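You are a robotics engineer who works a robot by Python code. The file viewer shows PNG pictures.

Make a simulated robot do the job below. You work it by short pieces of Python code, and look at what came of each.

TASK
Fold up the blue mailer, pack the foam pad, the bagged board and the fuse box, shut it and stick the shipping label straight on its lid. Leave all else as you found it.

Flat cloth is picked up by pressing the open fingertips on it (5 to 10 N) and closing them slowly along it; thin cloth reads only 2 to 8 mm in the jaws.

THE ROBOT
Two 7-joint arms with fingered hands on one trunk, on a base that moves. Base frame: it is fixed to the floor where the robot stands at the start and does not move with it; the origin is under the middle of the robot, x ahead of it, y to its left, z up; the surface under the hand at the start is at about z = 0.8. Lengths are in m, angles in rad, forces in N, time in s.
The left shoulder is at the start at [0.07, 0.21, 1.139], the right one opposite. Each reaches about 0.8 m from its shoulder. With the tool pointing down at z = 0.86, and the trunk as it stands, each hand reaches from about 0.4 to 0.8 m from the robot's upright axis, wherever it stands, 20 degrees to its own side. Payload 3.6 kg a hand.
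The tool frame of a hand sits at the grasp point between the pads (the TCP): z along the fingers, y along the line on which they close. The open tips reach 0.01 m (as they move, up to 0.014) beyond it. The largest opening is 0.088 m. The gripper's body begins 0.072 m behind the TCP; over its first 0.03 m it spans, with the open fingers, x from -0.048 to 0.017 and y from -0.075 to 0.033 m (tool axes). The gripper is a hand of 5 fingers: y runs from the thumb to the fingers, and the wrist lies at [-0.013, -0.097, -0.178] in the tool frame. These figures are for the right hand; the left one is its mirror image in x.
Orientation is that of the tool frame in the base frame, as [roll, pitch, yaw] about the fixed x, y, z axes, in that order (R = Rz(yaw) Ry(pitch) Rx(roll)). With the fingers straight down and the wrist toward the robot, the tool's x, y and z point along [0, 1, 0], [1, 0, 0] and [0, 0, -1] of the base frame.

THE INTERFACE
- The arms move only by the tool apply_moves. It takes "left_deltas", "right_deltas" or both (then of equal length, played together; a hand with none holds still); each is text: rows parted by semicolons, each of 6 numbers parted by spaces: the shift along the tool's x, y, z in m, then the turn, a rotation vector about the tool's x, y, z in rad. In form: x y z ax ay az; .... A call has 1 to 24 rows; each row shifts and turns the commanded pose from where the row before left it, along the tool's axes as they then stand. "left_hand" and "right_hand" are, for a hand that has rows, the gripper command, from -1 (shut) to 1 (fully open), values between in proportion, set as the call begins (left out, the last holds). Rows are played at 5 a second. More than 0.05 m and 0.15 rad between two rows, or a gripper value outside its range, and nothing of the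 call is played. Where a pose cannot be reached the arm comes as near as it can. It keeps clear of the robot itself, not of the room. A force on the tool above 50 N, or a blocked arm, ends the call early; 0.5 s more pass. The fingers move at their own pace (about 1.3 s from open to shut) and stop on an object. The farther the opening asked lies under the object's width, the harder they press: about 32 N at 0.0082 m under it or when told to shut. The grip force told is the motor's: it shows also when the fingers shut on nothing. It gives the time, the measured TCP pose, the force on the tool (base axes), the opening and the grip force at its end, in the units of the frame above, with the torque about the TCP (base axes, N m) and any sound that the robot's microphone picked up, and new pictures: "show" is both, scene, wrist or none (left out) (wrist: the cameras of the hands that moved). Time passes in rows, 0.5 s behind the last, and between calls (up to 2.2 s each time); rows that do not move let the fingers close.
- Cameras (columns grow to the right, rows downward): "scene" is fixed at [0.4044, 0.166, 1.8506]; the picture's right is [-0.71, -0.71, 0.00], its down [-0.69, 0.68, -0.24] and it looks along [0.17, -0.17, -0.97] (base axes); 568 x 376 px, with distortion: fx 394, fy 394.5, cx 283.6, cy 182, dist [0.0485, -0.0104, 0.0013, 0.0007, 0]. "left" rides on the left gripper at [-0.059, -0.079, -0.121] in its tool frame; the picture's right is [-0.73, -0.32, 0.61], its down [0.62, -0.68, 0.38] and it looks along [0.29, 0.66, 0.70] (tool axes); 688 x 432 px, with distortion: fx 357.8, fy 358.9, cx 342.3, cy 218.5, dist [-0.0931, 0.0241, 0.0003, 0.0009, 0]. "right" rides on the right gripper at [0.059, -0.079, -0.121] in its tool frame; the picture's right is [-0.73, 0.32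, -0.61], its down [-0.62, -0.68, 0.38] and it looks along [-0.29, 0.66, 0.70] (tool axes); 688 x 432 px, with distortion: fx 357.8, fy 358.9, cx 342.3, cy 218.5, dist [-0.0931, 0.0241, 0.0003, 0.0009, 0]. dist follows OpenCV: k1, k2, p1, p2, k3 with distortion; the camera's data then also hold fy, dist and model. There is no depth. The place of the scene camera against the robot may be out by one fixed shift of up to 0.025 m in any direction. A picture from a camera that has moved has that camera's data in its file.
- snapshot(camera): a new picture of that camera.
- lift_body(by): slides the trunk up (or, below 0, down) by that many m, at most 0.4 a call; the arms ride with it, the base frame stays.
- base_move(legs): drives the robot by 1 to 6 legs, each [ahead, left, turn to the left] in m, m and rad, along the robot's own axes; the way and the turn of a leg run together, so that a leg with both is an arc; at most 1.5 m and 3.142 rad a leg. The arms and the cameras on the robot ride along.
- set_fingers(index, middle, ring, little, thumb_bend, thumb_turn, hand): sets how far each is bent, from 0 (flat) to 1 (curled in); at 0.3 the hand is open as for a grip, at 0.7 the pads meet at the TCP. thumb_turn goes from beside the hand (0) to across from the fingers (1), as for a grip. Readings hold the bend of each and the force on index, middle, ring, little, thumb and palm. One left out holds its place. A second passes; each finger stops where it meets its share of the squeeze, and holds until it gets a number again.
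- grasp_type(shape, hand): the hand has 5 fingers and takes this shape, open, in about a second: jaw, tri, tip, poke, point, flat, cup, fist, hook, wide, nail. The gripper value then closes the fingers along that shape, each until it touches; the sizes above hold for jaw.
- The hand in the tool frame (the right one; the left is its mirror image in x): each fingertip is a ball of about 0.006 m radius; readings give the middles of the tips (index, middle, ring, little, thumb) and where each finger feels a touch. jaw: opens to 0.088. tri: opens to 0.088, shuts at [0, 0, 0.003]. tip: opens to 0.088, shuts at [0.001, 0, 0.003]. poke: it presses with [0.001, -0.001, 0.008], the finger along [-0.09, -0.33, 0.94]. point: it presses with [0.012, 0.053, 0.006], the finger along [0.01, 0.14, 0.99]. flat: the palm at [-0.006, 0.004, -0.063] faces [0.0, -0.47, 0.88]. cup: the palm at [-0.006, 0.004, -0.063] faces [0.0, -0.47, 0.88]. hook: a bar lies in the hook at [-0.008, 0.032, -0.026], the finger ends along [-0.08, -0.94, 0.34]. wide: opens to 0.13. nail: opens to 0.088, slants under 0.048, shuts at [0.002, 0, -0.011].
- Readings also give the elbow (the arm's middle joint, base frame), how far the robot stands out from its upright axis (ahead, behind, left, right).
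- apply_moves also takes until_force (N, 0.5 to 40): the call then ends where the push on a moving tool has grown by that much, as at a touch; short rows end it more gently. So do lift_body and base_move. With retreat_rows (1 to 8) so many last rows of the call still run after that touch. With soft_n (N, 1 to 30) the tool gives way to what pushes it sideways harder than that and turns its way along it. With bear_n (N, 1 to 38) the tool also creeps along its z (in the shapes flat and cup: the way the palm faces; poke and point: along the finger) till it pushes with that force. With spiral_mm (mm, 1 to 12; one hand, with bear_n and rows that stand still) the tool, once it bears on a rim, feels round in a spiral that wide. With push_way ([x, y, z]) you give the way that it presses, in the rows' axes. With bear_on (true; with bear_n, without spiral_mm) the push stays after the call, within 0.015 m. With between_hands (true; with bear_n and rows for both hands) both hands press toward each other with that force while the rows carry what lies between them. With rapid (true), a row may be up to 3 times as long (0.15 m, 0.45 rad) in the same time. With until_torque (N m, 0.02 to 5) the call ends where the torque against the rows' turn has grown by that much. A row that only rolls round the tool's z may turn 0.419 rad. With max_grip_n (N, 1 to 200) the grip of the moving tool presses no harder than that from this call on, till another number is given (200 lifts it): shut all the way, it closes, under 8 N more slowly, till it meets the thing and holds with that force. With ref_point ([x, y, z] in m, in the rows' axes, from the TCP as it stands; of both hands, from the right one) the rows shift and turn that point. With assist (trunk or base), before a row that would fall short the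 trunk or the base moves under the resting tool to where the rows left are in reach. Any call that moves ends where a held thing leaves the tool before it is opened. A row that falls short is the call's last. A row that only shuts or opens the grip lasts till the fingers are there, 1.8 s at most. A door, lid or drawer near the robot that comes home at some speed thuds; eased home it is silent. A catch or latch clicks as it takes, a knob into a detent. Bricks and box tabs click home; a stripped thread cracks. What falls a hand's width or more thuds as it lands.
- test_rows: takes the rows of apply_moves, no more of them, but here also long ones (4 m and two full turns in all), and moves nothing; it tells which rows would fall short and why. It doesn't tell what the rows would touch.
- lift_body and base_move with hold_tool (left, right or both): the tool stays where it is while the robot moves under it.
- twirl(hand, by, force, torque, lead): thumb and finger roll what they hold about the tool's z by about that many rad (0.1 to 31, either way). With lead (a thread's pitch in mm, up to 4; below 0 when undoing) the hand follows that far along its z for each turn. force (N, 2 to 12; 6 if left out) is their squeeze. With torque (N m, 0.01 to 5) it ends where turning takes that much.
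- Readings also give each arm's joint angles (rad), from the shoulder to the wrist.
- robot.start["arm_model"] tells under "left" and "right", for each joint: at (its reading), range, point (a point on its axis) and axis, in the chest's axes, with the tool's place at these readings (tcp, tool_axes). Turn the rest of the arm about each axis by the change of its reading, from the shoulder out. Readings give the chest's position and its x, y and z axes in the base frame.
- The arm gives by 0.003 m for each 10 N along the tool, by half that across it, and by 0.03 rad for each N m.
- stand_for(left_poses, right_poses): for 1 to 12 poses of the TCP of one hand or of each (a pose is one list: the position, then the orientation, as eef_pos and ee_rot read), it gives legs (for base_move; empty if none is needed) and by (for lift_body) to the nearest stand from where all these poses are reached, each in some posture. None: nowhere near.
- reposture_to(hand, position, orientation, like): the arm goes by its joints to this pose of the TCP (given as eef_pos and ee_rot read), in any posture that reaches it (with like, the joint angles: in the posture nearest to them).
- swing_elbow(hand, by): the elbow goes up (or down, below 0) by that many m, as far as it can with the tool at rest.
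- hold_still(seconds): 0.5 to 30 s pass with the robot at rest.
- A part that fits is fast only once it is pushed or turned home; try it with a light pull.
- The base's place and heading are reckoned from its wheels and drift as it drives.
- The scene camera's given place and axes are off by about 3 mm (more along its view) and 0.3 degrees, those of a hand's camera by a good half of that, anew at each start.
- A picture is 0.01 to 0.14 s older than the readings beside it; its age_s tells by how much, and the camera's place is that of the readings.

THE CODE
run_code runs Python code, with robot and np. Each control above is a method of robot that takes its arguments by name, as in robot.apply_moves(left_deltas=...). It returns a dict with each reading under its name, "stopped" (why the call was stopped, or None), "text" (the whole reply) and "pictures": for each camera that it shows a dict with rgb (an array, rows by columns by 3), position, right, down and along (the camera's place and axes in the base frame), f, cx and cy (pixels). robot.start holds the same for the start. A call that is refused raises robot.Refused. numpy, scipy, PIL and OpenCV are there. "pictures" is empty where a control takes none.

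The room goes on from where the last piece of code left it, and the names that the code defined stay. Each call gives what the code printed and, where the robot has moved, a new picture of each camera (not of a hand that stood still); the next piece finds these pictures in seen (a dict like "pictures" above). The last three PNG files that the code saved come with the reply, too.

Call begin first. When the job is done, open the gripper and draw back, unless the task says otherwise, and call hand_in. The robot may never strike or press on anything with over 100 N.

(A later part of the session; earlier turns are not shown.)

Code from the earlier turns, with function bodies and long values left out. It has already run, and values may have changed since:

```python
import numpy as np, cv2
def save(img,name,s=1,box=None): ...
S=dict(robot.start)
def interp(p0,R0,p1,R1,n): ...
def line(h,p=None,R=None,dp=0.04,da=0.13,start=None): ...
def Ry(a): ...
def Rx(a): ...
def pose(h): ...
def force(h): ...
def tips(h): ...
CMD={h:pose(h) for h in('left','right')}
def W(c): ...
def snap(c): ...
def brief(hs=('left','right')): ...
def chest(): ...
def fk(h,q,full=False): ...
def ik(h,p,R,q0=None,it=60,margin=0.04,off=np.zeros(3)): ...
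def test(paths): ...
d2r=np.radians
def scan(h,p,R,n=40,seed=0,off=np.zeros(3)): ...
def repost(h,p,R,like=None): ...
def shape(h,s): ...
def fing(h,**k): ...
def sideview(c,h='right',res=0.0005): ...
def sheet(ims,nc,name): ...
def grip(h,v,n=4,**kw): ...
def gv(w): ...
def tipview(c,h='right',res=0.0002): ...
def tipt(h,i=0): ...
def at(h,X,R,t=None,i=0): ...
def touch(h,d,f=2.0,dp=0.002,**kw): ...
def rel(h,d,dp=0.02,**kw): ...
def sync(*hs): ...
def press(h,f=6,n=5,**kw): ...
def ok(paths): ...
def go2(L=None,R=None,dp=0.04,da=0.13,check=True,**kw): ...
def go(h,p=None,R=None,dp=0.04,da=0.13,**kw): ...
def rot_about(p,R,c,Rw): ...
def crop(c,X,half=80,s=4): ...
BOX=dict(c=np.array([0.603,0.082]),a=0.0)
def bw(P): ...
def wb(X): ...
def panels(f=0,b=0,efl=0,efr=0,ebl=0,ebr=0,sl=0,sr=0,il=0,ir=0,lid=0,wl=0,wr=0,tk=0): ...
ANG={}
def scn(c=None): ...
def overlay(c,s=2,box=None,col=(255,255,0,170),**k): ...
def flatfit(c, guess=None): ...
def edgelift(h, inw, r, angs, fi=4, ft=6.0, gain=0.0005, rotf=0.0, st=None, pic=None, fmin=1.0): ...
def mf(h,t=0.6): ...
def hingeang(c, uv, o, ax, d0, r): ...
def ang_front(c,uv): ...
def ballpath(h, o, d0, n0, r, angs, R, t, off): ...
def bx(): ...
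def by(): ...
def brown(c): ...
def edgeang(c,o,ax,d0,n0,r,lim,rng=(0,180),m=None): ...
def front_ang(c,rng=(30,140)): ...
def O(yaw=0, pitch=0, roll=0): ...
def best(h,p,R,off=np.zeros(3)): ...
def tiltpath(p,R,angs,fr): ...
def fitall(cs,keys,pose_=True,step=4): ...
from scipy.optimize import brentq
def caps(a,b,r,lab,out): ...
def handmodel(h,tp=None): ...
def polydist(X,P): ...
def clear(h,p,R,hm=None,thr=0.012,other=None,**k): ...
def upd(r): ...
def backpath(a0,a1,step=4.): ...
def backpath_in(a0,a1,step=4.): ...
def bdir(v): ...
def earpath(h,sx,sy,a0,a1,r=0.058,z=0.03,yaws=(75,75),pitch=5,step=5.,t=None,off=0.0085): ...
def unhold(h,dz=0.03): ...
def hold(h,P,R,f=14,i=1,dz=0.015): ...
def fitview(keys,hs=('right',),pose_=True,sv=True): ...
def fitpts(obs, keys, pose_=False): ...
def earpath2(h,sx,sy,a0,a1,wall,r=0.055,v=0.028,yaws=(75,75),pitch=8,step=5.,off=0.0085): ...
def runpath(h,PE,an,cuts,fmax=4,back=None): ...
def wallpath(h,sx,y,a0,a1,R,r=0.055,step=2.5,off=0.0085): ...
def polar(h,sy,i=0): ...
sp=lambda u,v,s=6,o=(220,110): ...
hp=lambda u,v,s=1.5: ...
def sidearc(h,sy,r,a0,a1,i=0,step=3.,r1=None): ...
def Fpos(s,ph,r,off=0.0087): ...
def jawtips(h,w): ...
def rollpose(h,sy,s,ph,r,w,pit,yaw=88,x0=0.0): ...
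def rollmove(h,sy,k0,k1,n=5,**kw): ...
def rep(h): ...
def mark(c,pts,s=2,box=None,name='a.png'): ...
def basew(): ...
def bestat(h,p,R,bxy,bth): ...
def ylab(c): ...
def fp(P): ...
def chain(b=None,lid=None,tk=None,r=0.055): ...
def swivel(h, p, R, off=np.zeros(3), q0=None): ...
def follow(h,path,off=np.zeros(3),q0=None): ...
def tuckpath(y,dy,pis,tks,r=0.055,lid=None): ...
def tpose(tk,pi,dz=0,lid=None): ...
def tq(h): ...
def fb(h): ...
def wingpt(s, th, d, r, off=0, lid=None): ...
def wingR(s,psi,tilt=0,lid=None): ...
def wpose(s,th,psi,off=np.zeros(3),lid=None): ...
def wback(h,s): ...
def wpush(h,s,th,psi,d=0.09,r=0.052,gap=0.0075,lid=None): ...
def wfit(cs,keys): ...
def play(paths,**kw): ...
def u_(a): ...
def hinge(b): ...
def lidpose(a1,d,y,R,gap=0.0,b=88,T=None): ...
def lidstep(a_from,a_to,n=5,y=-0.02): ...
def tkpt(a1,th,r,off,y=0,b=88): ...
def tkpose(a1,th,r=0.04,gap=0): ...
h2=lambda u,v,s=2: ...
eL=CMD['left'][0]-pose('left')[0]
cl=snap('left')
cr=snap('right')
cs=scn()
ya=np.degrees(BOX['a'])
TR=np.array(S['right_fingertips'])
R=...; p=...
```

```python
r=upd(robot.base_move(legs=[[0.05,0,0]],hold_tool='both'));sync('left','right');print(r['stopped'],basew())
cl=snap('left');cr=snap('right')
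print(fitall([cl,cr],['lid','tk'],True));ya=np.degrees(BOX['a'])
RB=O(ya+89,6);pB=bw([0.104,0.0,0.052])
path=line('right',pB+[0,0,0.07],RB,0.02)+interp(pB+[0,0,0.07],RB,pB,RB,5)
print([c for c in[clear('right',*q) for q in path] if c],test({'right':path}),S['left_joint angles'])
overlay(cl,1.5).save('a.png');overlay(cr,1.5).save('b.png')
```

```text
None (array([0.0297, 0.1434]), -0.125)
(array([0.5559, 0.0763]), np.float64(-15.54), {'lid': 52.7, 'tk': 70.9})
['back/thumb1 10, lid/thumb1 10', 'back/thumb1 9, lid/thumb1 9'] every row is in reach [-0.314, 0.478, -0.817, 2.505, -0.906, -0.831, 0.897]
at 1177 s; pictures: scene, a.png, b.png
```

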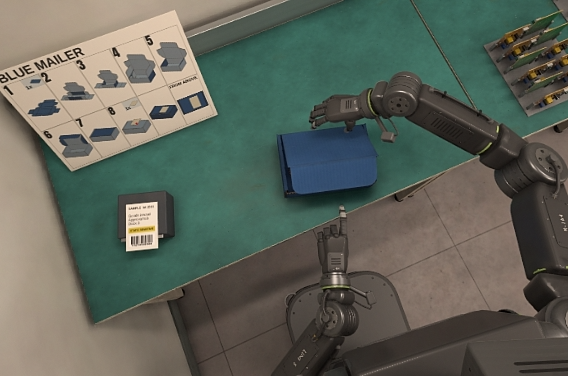

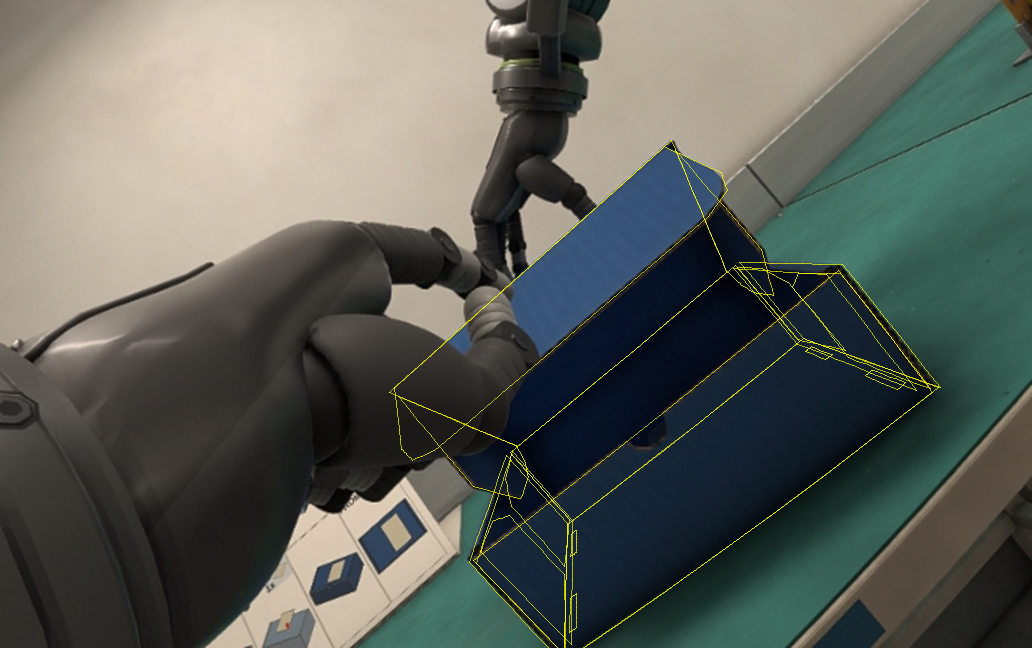

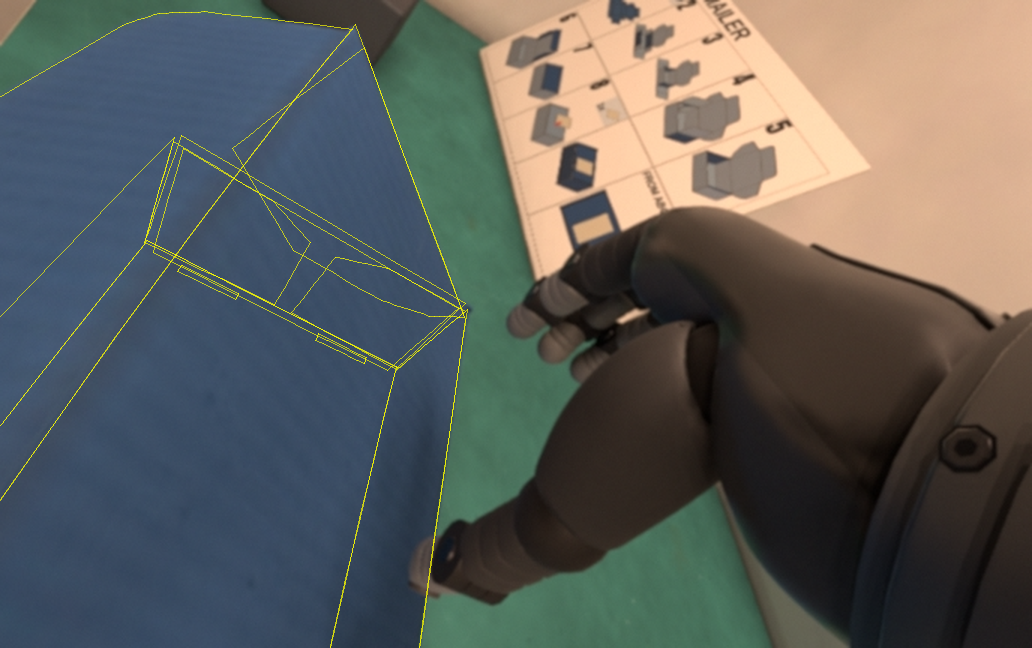

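```python
go('left',CMD['left'][0]+bdir([0.015,0,0.015]),None)
play({'right':path})
play({'right':line('right',pB+bdir([-0.018,0,0]),RB,0.003)});print(fb('right'),S['right_finger forces'])
cl=snap('left');cr=snap('right');BOX['c']=BOX['c']+bdir([-0.006,0,0])[:2]
print(fitall([cl,cr],['lid','tk'],True));ya=np.degrees(BOX['a']);print(wb(tips('right')).round(4))
overlay(cl,2).save('a.png');overlay(cr,1.5).save('b.png')
```

```text
[ 1.3  0.6 -0.5] [0.8, 0.0, 0.0, 0.1, 0.1, 0.1]
(array([0.5483, 0.0757]), np.float64(-15.06), {'lid': 51.3, 'tk': 74.5})
[[ 0.0882  0.0415  0.0544]
 [ 0.1016  0.042   0.0551]
 [ 0.1167  0.0413  0.0561]
 [ 0.1283  0.0393  0.07  ]
 [ 0.0915 -0.0403  0.0476]]
at 1182 s; pictures: scene, right, left, a.png, b.png
```

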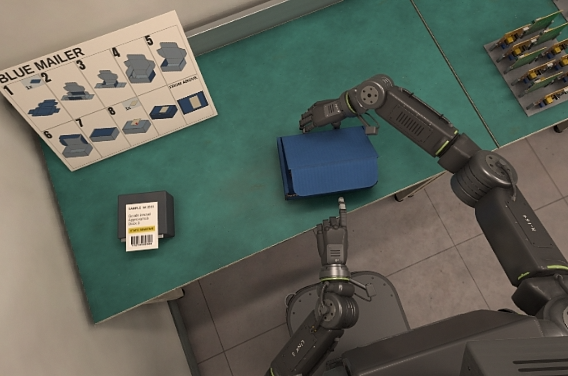

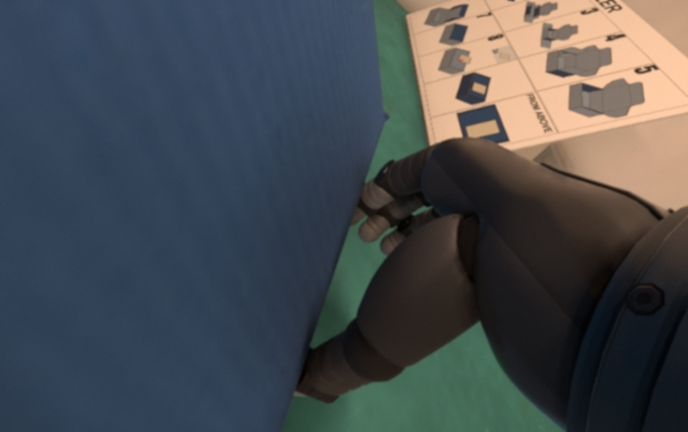

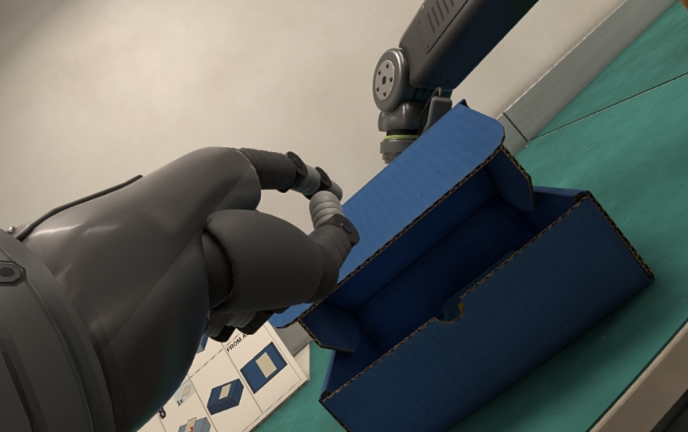

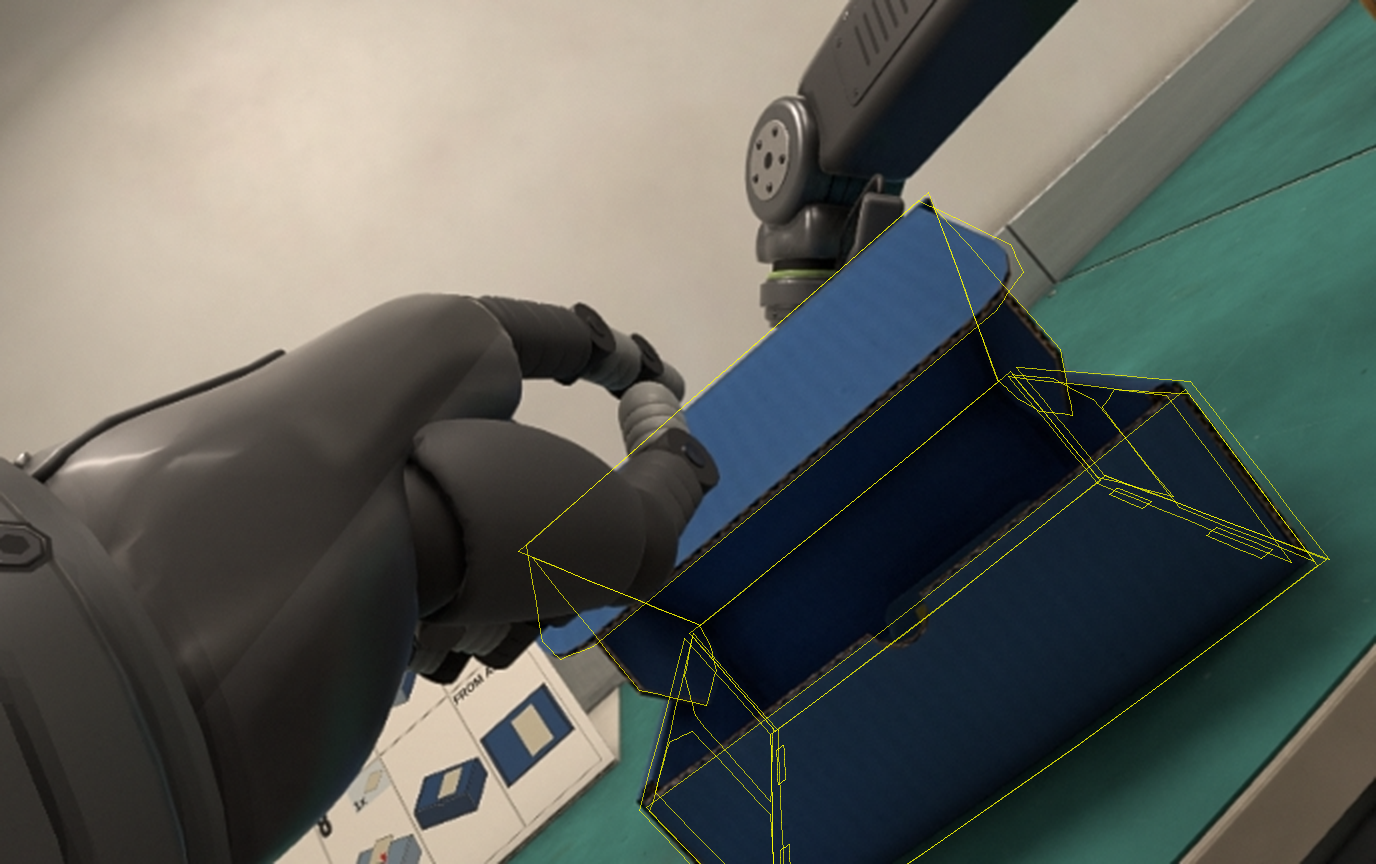

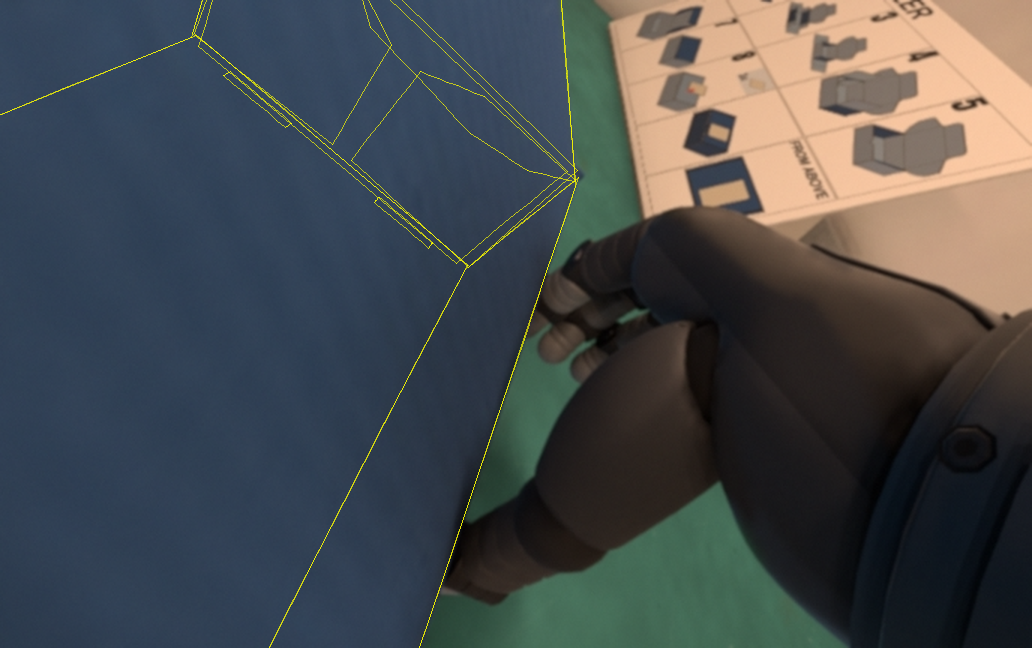

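```python
RL=O(ya-8,45)
ANG['tk']=71;ANG['lid']=52
go('left',*tkpose(140,71,0.044,0.012),dp=0.015)
go('left',*tkpose(140,71,0.044,0.002),dp=0.005)
def tkseg(fr,to,n):
    return [tkpose(*[a+(b-a)*k/n for a,b in zip(fr,to)]) for k in range(1,n+1)]
cur=(140,71,0.044)
for to in[(145,80,0.044),(148,92,0.044),(149,102,0.044),(149,111,0.044)]:
    pp=tkseg(cur,to,5);ok({'left':pp});play({'left':pp});cur=to
    print(to,'L',fb('left'),S['left_finger forces'][0],wb(tips('left')[0]).round(4),'R',fb('right'),S['right_finger forces'])
    if np.linalg.norm(force('left'))>12: break
cl=snap('left');cr=snap('right');cs=scn();ANG['tk']=104;ANG['lid']=61
overlay(cl,2).save('a.png');overlay(cr,1.5).save('b.png');save(cs['rgb'],'c.png',5,(245,90,410,230))
```

```text
(145, 80, 0.044) L [-1.7  0.9  0.2] 1.3 [-0.0798  0.0034  0.1349] R [ 0.1 -0.5  0.3] [0.3, 0.0, 0.1, 0.1, 0.0, 0.0]
(148, 92, 0.044) L [-1.8 -0.4  1.6] 2.4 [-0.0763  0.0056  0.1207] R [ 0.9  0.7 -1.4] [0.6, 0.0, 0.1, 0.1, 0.1, 0.0]
(149, 102, 0.044) L [-2.4 -0.1  1.3] 3.2 [-0.0729  0.0059  0.1124] R [0.8 0.4 0. ] [0.9, 0.0, 0.1, 0.0, 0.0, 0.1]
(149, 111, 0.044) L [-4.6  1.2  1.4] 4.1 [-0.0617  0.003   0.1133] R [3.4 0.4 0.7] [2.5, 0.1, 0.0, 0.1, 0.9, 0.0]
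at 1191 s; pictures: scene, right, left, a.png, b.png, c.png
```

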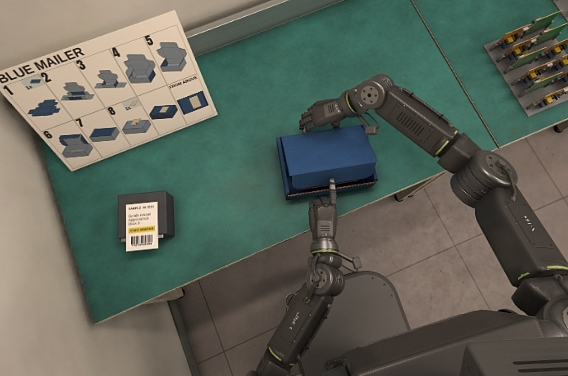

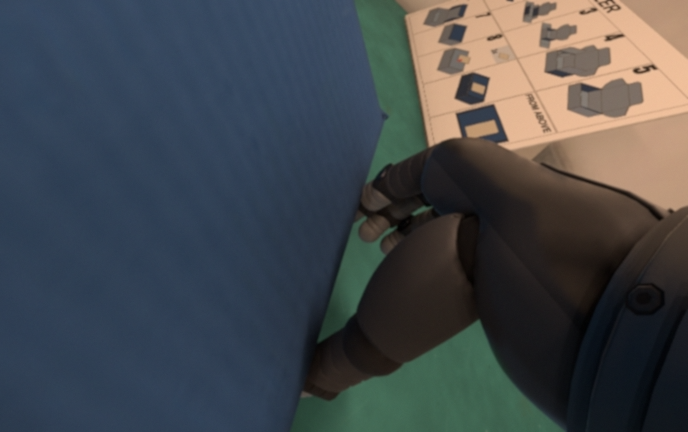

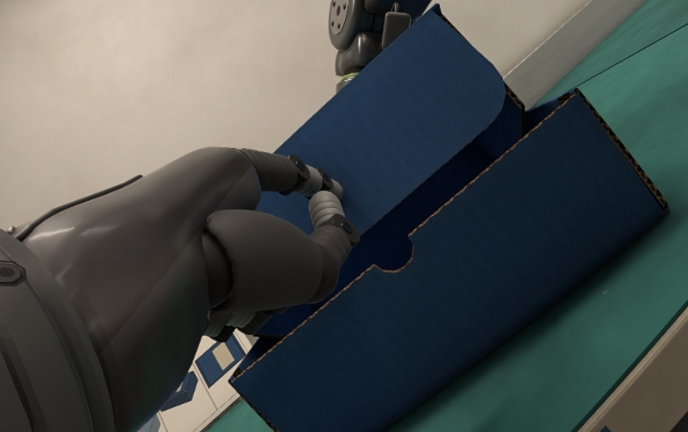

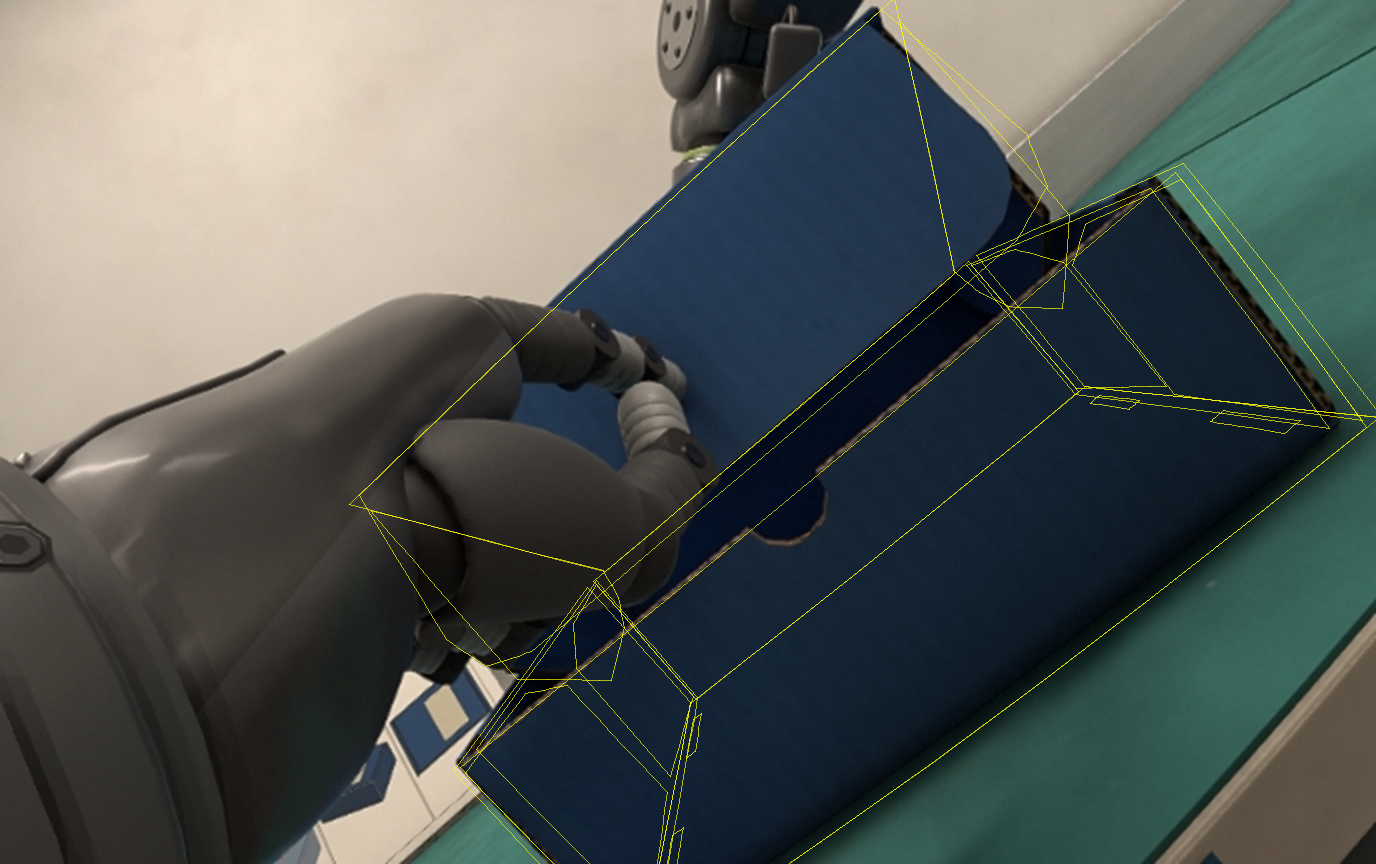

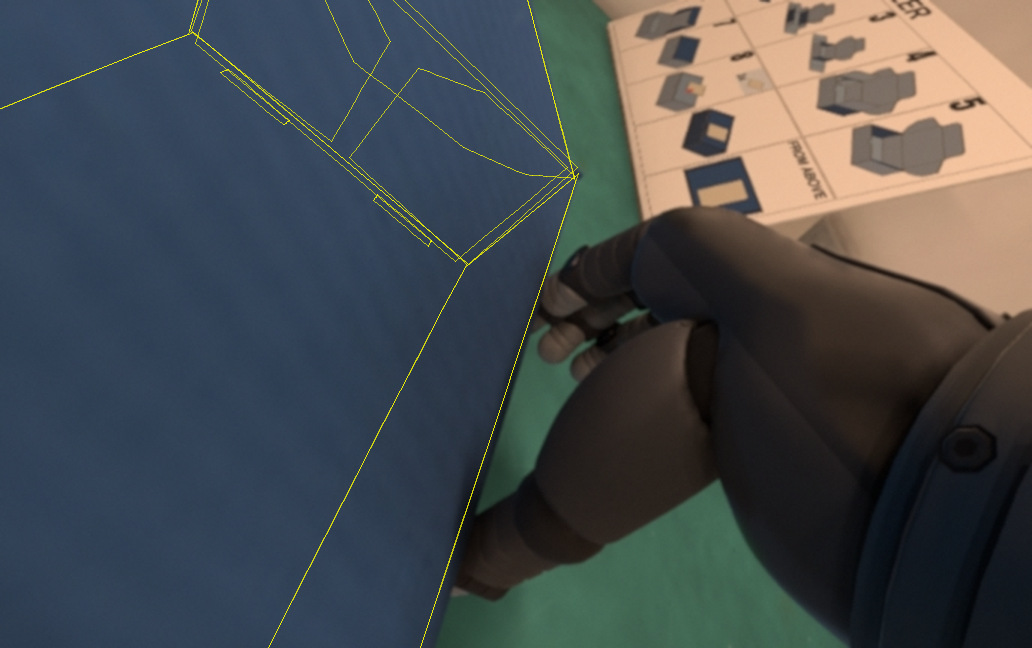

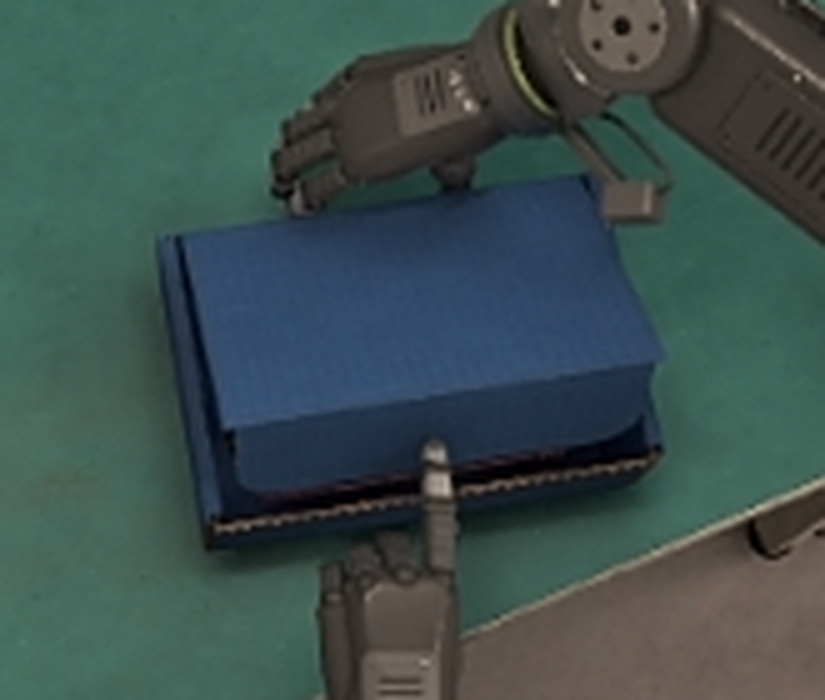

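```python
for to in[(154,109,0.044),(158.5,106,0.044)]:
    pp=tkseg(cur,to,5);ok({'left':pp});play({'left':pp});cur=to
    print(to,'L',fb('left'),S['left_finger forces'],wb(tips('left')[0]).round(4),'R',fb('right'))
    if np.linalg.norm(force('left'))>9: break
cl=snap('left');cs=scn();save(cl['rgb'],'a.png',2);save(cs['rgb'],'c.png',5,(245,90,410,230))
```

```text
(154, 109, 0.044) L [-3.  -1.1  1.7] [3.3, 0.0, 0.0, 0.1, 0.1, 0.0] [-0.0695  0.0061  0.0972] R [ 3.3 -0.4  0.5]
(158.5, 106, 0.044) L [-1.8  1.1  1.7] [2.1, 0.0, 0.0, 0.1, 0.0, 0.0] [-0.0717  0.0048  0.0868] R [ 2.6 -0.   0.2]
at 1195 s; pictures: scene, right, left, a.png, c.png
```

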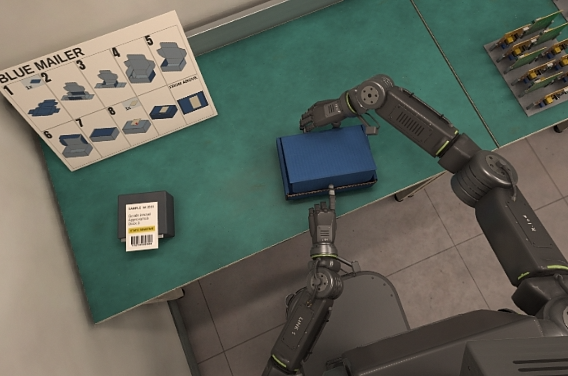

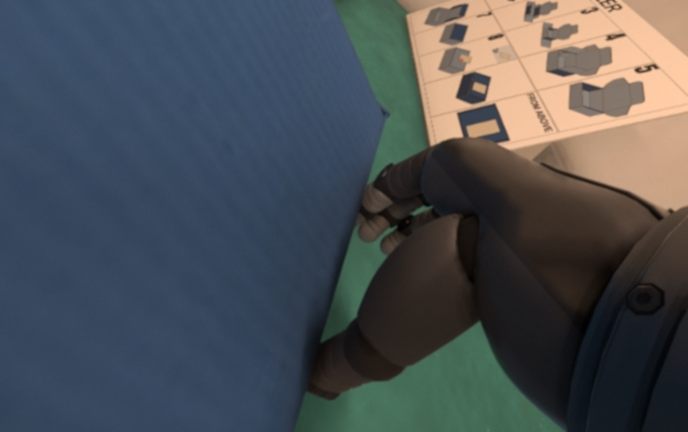

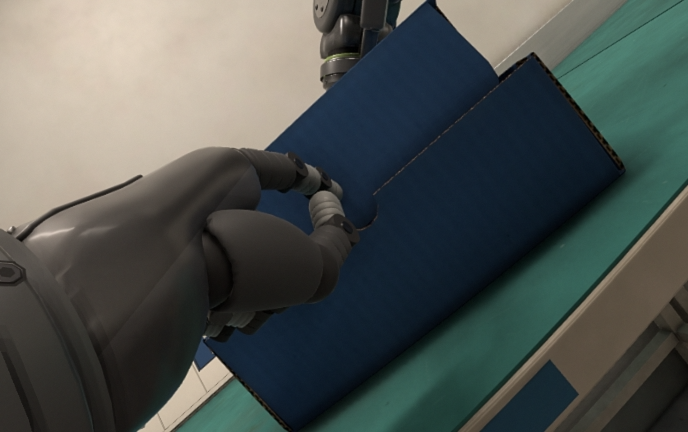

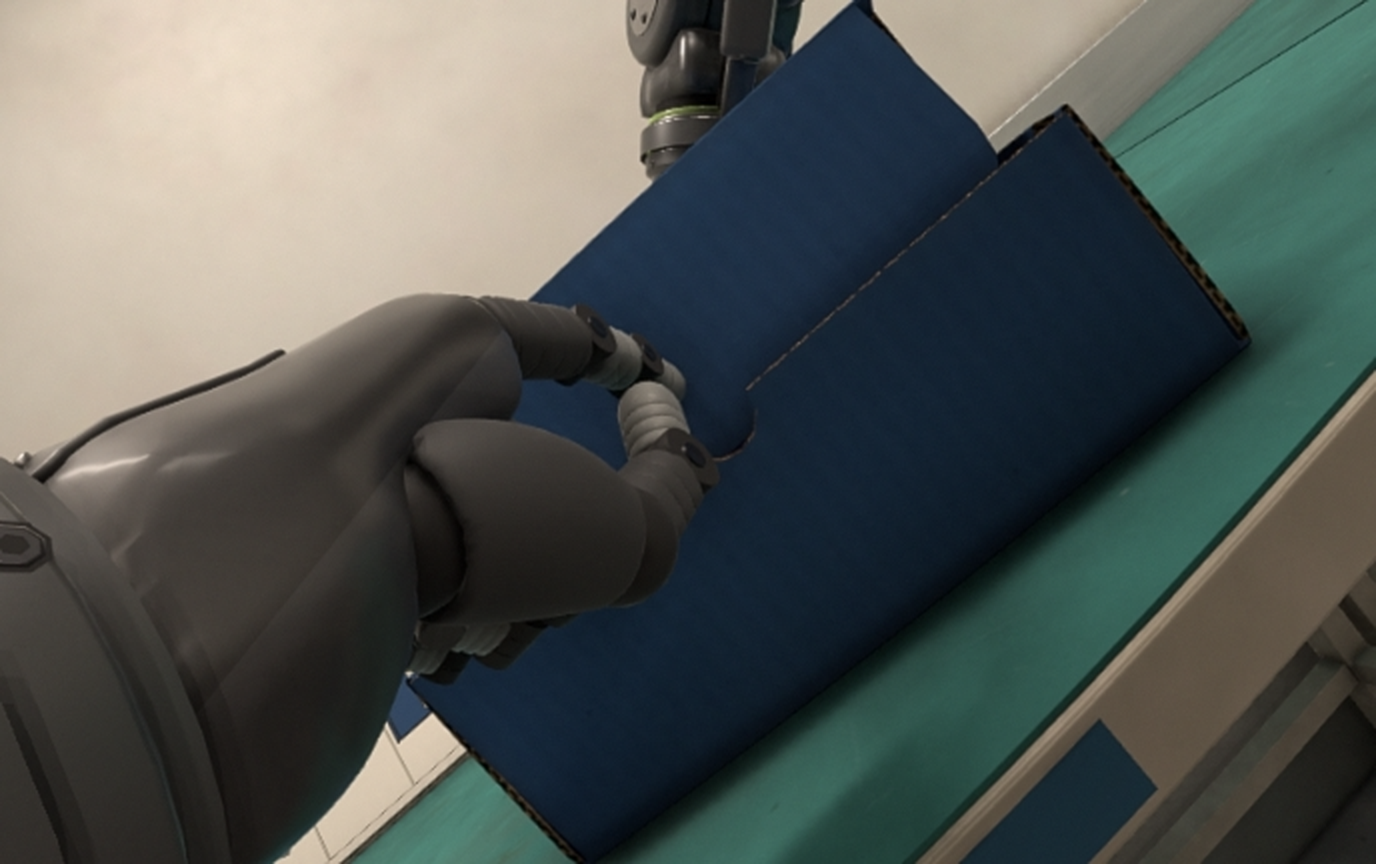

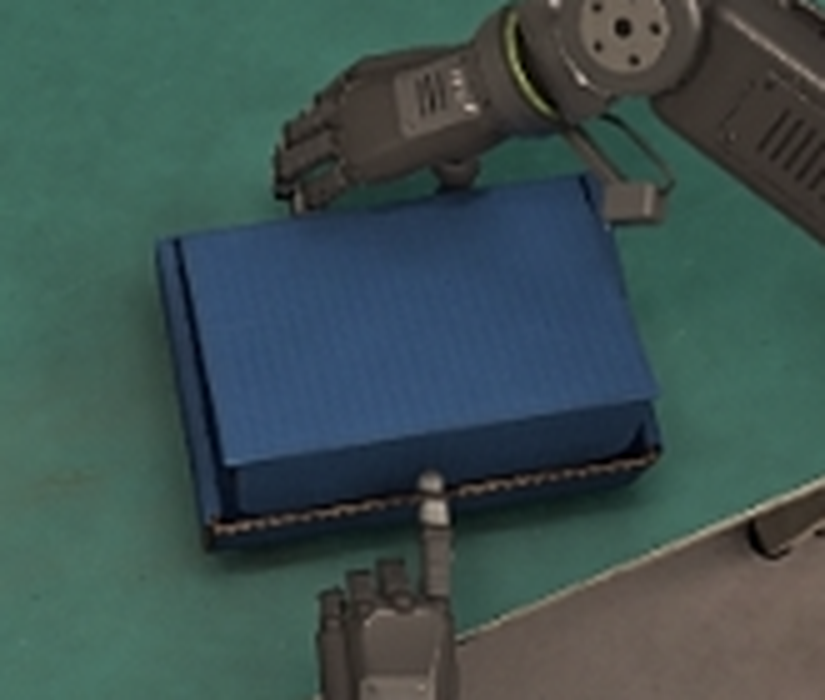

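```python
p,R=CMD['left']
play({'left':line('left',p+bdir([-0.012,0,-0.001]),R,0.002)});print(fb('left'),S['left_finger forces'])
play({'left':line('left',p+bdir([-0.035,0,0.02]),R,0.008)})
RL2=O(ya-15,25)
pa=at('left',bw([-0.10,0.005,0.165]),R);pb=at('left',bw([-0.05,0.0,0.155]),RL2)
path=line('left',*pa,0.02)+interp(*pa,*pb,5);ANG['lid']=69;ANG['tk']=97
print([c for c in[clear('left',*q) for q in path] if c],test({'left':path}))
cl=snap('left');save(cl['rgb'],'a.png',1.5)
ok({'left':path});play({'left':path})
cl=snap('left');cs=scn();cr=snap('right');print(fitall([cl,cr],['lid'],True));overlay(cl,2).save('b.png')
```

```text
[-1.1 -0.3  0.8] [1.6, 0.0, 0.0, 0.1, 0.1, 0.0]
[] every row is in reach
(array([0.5516, 0.0783]), np.float64(-13.47), {'lid': 51.9})
at 1200 s; pictures: scene, left, a.png, b.png
```

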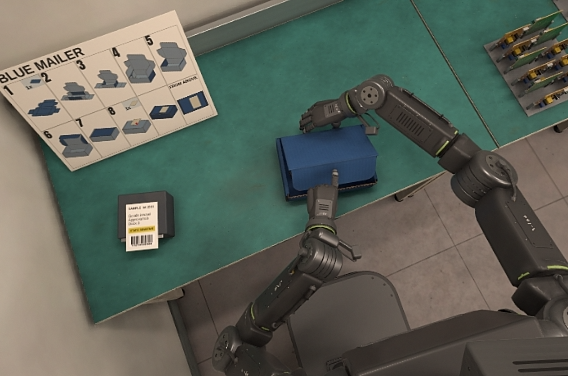

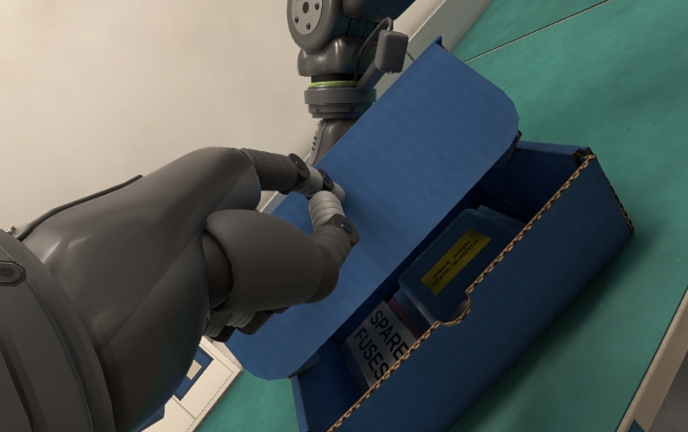

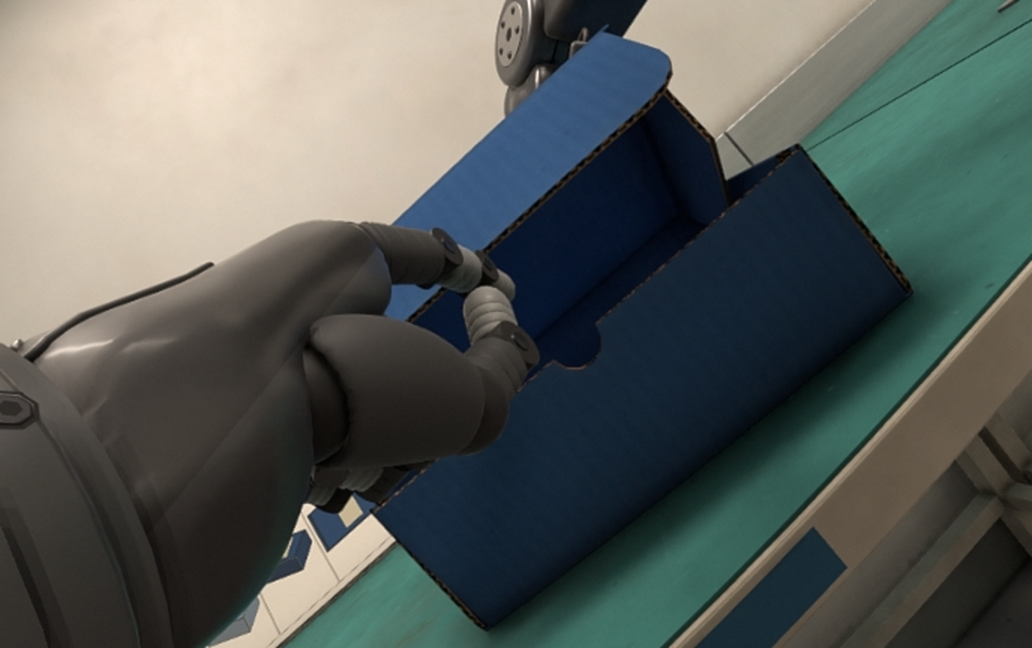

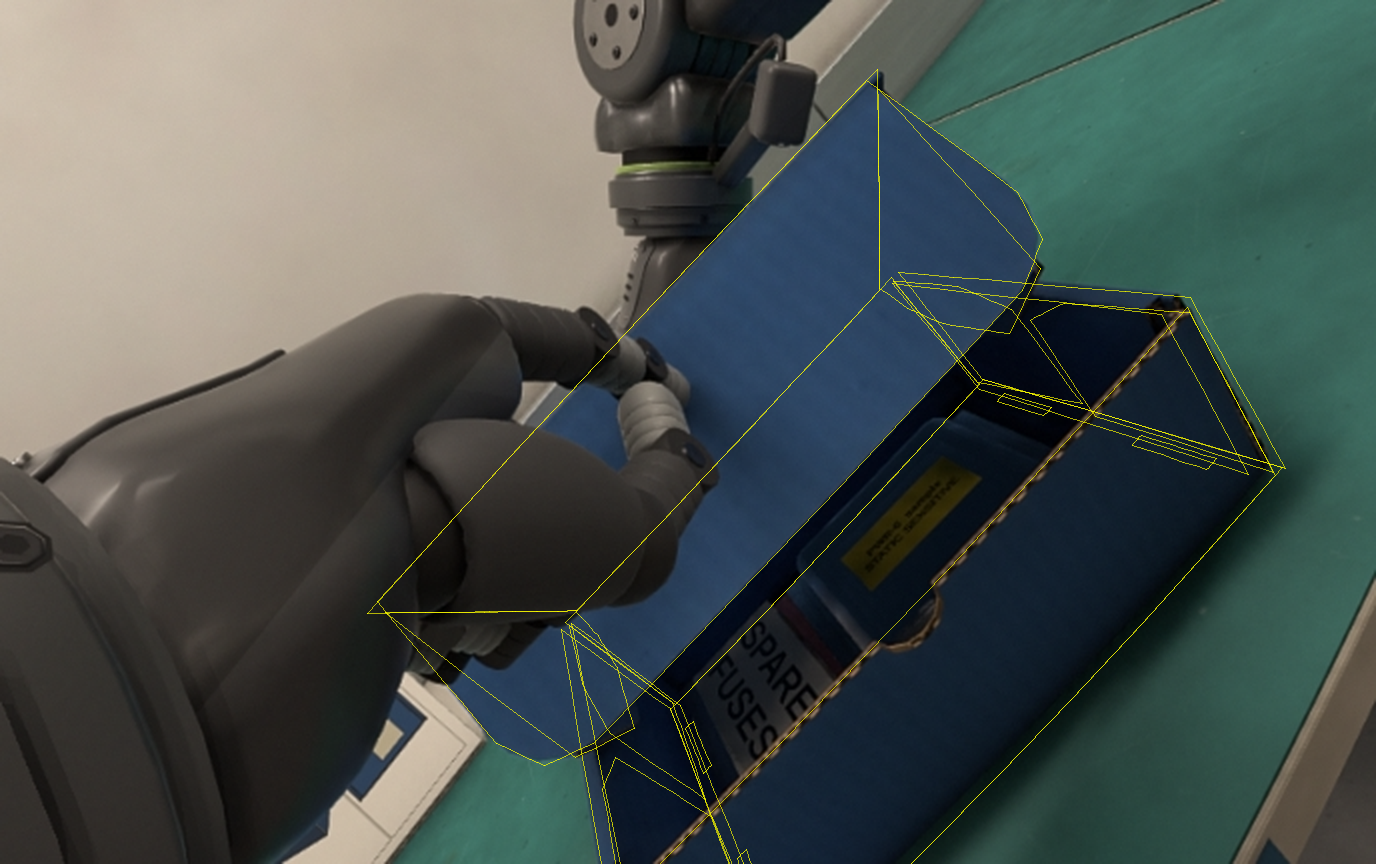

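```python
sync('left');p,R=CMD['left']
play({'left':line('left',p+bdir([-0.045,0,0.045]),R,0.008)})
play({'left':line('left',p+bdir([-0.06,0,0.075]),R,0.02)})
shape('left','jaw');grip('left',gv(0.04),n=7)
TL=np.array(S['left_fingertips']);print(TL,S['left_joint angles'])
cl=snap('left');cr=snap('right');ANG['tk']=75;ANG['lid']=53
print(fitall([cl,cr],['lid','tk'],True));ya=np.degrees(BOX['a']);overlay(cl,2).save('a.png')
def vpose(a1,th,r=0.04,gapT=0,gapF=0,b=88,pmin=22):
    T=tkpt(a1,th,r,0.008+gapT,0.0,b);n=u_(a1-90);H=hinge(b)
    def g(p):
        Rb=O(0,p);X=T+(TL[:2]-TL[4])@Rb.T;return ((X-H)@n).min()-0.0075-gapF
    p=brentq(g,-10,85);p=max(p,pmin)
    R=O(ya,p);return at('left',bw(T),R,t=TL[4]),p
for a,t in[(141,75),(145,85),(149,97),(150,109),(155,108),(159,105)]:
    (p,R),pi=vpose(a,t);print(a,t,round(pi),wb(p+R@TL[1]).round(3),best('left',p,R),clear('left',p,R,lid=a-88,tk=t))
```

```text
>> left hand out of reach, approached as far as the arm can: row 5 (row 5: joint 4, 6 at its end (1 is at the shoulder); short by 0.004 m and 0.0 rad)
Traceback (most recent call last):
  File "code171", line 2, in <module>
    play({'left':line('left',p+bdir([-0.045,0,0.045]),R,0.008)})
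    ~~~~^^^^^^^^^^^^^^^^^^^^^^^^^^^^^^^^^^^^^^^^^^^^^^^^^^^^^^^^
  File "code151", line 5, in play
    sync(*paths.keys());raise Exception('fell short')
                        ^^^^^^^^^^^^^^^^^^^^^^^^^^^^^
Exception: fell short
at 1202 s; pictures: scene, left
```

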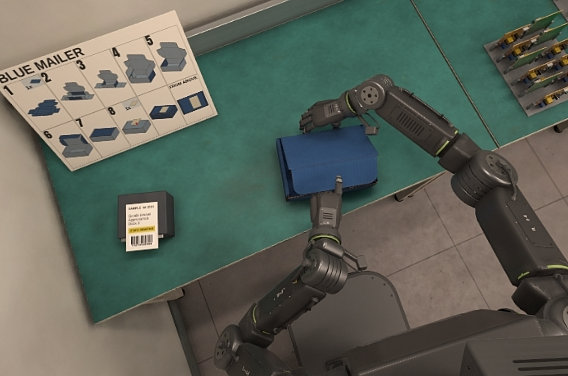

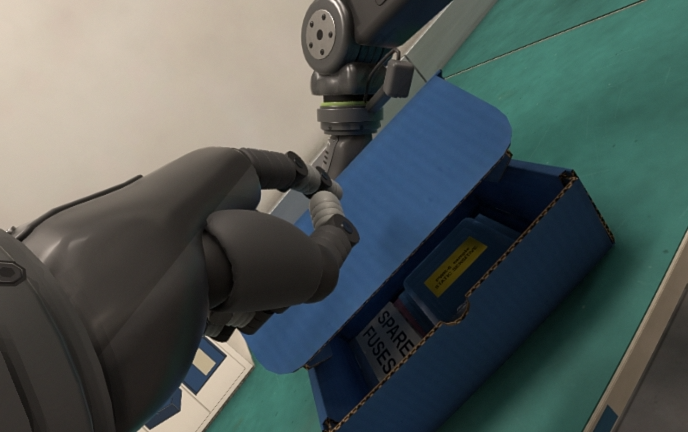

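```python
print(S['left_joint angles'],wb(tips('left')[0]),S['left_finger forces'])
go('left',bw([-0.10,0.01,0.215]),O(ya-10,48),dp=0.015)
shape('left','jaw');grip('left',gv(0.04),n=7)
TL=np.array(S['left_fingertips']);print(TL,S['left_joint angles'])
cl=snap('left');cr=snap('right');ANG['tk']=75;ANG['lid']=53
print(fitall([cl,cr],['lid','tk'],True));ya=np.degrees(BOX['a']);overlay(cl,2).save('a.png')
def vpose(a1,th,r=0.04,gapT=0,gapF=0,b=88,pmin=38):
    T=tkpt(a1,th,r,0.008+gapT,0.0,b);n=u_(a1-90);H=hinge(b)
    def g(p):
        Rb=O(0,p);X=T+(TL[:2]-TL[4])@Rb.T;return ((X-H)@n).min()-0.0075-gapF
    p=brentq(g,-10,85);p=max(p,pmin)
    R=O(ya,p);return at('left',bw(T),R,t=TL[4]),p
for a,t in[(141,75),(145,85),(149,97),(150,109),(155,108),(159,105)]:
    (p,R),pi=vpose(a,t);print(a,t,round(pi),wb(p+R@TL[1]).round(3),best('left',p,R),clear('left',p,R,lid=a-88,tk=t))
```

```text
[0.227, 0.436, -0.728, 2.515, -0.019, -1.393, 0.56] [-0.0759 -0.0023  0.1802] [0.1, 0.1, 0.1, 0.0, 0.0, 0.0]
Traceback (most recent call last):
  File "code172", line 2, in <module>
    go('left',bw([-0.10,0.01,0.215]),O(ya-10,48),dp=0.015)
    ~~^^^^^^^^^^^^^^^^^^^^^^^^^^^^^^^^^^^^^^^^^^^^^^^^^^^^
  File "code15", line 26, in go
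    return go2(dp=dp,da=da,**{('L' if h=='left' else 'R'):(p,R)},**kw)
  File "code15", line 19, in go2
    if check: ok(paths)
              ~~^^^^^^^
  File "code15", line 10, in ok
    if 'every row is in reach' not in t: raise Exception(t)
                                         ^^^^^^^^^^^^^^^^^^
Exception: left hand would fall short: row 1, 3 (row 1: joint 4 at its end (1 is at the shoulder); short by 0.007 m and 0.035 rad; another posture of the arm reaches the last pose; with assist the robot looks for a place from which the rows are in reach)
at 1202 s; pictures: scene
```

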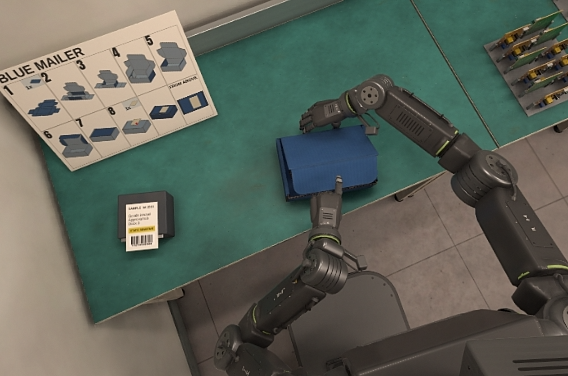

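```python
ANG['tk']=75;ANG['lid']=53
p,R=CMD['left'];print(wb(p))
path=line('left',p+bdir([0.02,0,0.035]),R,0.012)+interp(p+bdir([0.02,0,0.035]),R,bw([-0.06,0.0,0.225]),O(ya-8,42),5)
print([c for c in[clear('left',*q) for q in path] if c],test({'left':path}))
ok({'left':path});play({'left':path})
shape('left','jaw');grip('left',gv(0.04),n=7)
TL=np.array(S['left_fingertips']);print(TL,S['left_joint angles'])
cl=snap('left');cr=snap('right')
print(fitall([cl,cr],['lid','tk'],True));ya=np.degrees(BOX['a']);overlay(cl,2).save('a.png')
def vpose(a1,th,r=0.04,gapT=0,gapF=0,b=88,pmin=38):
    T=tkpt(a1,th,r,0.008+gapT,0.0,b);n=u_(a1-90);H=hinge(b)
    def g(p):
        Rb=O(0,p);X=T+(TL[:2]-TL[4])@Rb.T;return ((X-H)@n).min()-0.0075-gapF
    p=brentq(g,-10,85);p=max(p,pmin)
    R=O(ya,p);return at('left',bw(T),R,t=TL[4]),p
for a,t in[(141,75),(145,85),(149,97),(150,109),(155,108),(159,105)]:
    (p,R),pi=vpose(a,t);print(a,t,round(pi),wb(p+R@TL[1]).round(3),best('left',p,R),clear('left',p,R,lid=a-88,tk=t))
```

```text
[-0.1193  0.0229  0.1582]
[] left hand would fall short: row 9 (row 9: joint 3, 6 at its end (1 is at the shoulder); short by 0.01 m and 0.07 rad; another posture of the arm reaches the last pose; with assist the robot looks for a place from which the rows are in reach)
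Traceback (most recent call last):
  File "code173", line 5, in <module>
    ok({'left':path});play({'left':path})
    ~~^^^^^^^^^^^^^^^
  File "code15", line 10, in ok
    if 'every row is in reach' not in t: raise Exception(t)
                                         ^^^^^^^^^^^^^^^^^^
Exception: left hand would fall short: row 9 (row 9: joint 3, 6 at its end (1 is at the shoulder); short by 0.01 m and 0.07 rad; another posture of the arm reaches the last pose; with assist the robot looks for a place from which the rows are in reach)
at 1202 s; pictures: scene
```

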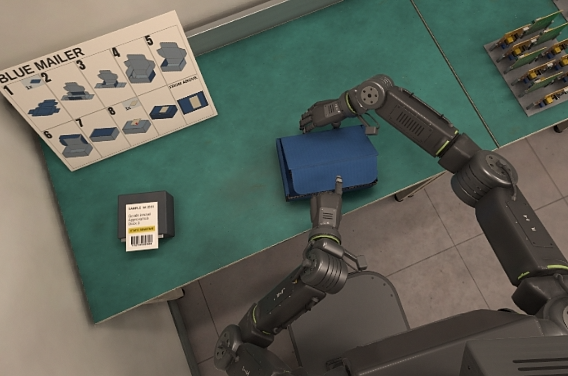

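```python
p,R=CMD['left'];hmJ=handmodel('left',jawtips('left',0.088))
for P,yw,pi in[([-0.10,0.02,0.20],-15,60),([-0.09,0.04,0.21],-20,60),([-0.08,0.02,0.21],-15,55),([-0.08,0.02,0.22],-25,60),([-0.07,0.02,0.215],-20,45)]:
    pm=p+bdir([0.015,0,0.012])
    path=line('left',pm,R,0.012)+interp(pm,R,bw(P),O(ya+yw,pi),7)
    t=test({'left':path});cc=[c for c in[clear('left',*q,thr=0.006) for q in path] if c]
    print(P,yw,pi,cc,t[:100],clear('left',bw(P),O(ya+yw,pi),hm=hmJ))
    if 'every row' in t and not cc: break
else: raise Exception('none')
play({'left':path})
shape('left','jaw');grip('left',gv(0.04),n=7)
TL=np.array(S['left_fingertips']);print(TL,S['left_joint angles'])
cl=snap('left');cr=snap('right')
print(fitall([cl,cr],['lid','tk'],True));ya=np.degrees(BOX['a']);overlay(cl,2).save('a.png')
def vpose(a1,th,r=0.04,gapT=0,gapF=0,b=88,pmin=45,yw=0):
    T=tkpt(a1,th,r,0.008+gapT,0.0,b);n=u_(a1-90);H=hinge(b)
    def g(p):
        Rb=O(yw,p);X=T+(TL[:2]-TL[4])@Rb.T;return ((X-H)@n).min()-0.0075-gapF
    p=brentq(g,-10,85);p=max(p,pmin)
    R=O(ya+yw,p);return at('left',bw(T),R,t=TL[4]),p
for a,t in[(141,75),(145,85),(149,97),(150,109),(155,108),(159,105)]:
    (p,R),pi=vpose(a,t,yw=-12);print(a,t,round(pi),wb(p+R@TL[1]).round(3),best('left',p,R),clear('left',p,R,lid=a-88,tk=t))
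```

```text
[-0.1, 0.02, 0.2] -15 60 [] every row is in reach 
[[-0.0052  0.0249  0.0026]
 [ 0.0087  0.0258  0.0028]
 [ 0.0234  0.0274 -0.0001]
 [ 0.0365  0.0274 -0.0094]
 [ 0.0012 -0.0256  0.0026]] [0.094, 0.614, -0.848, 2.429, -0.819, -0.745, 1.131]
(array([0.5505, 0.0788]), np.float64(-13.38), {'lid': 51.0, 'tk': 79.6})
Traceback (most recent call last):
  File "code174", line 21, in <module>
    (p,R),pi=vpose(a,t,yw=-12);print(a,t,round(pi),wb(p+R@TL[1]).round(3),best('left',p,R),clear('left',p,R,lid=a-88,tk=t))
             ~~~~~^^^^^^^^^^^^
  File "code174", line 18, in vpose
    p=brentq(g,-10,85);p=max(p,pmin)
ValueError: f(a) and f(b) must have different signs
at 1207 s; pictures: scene, left, a.png
```

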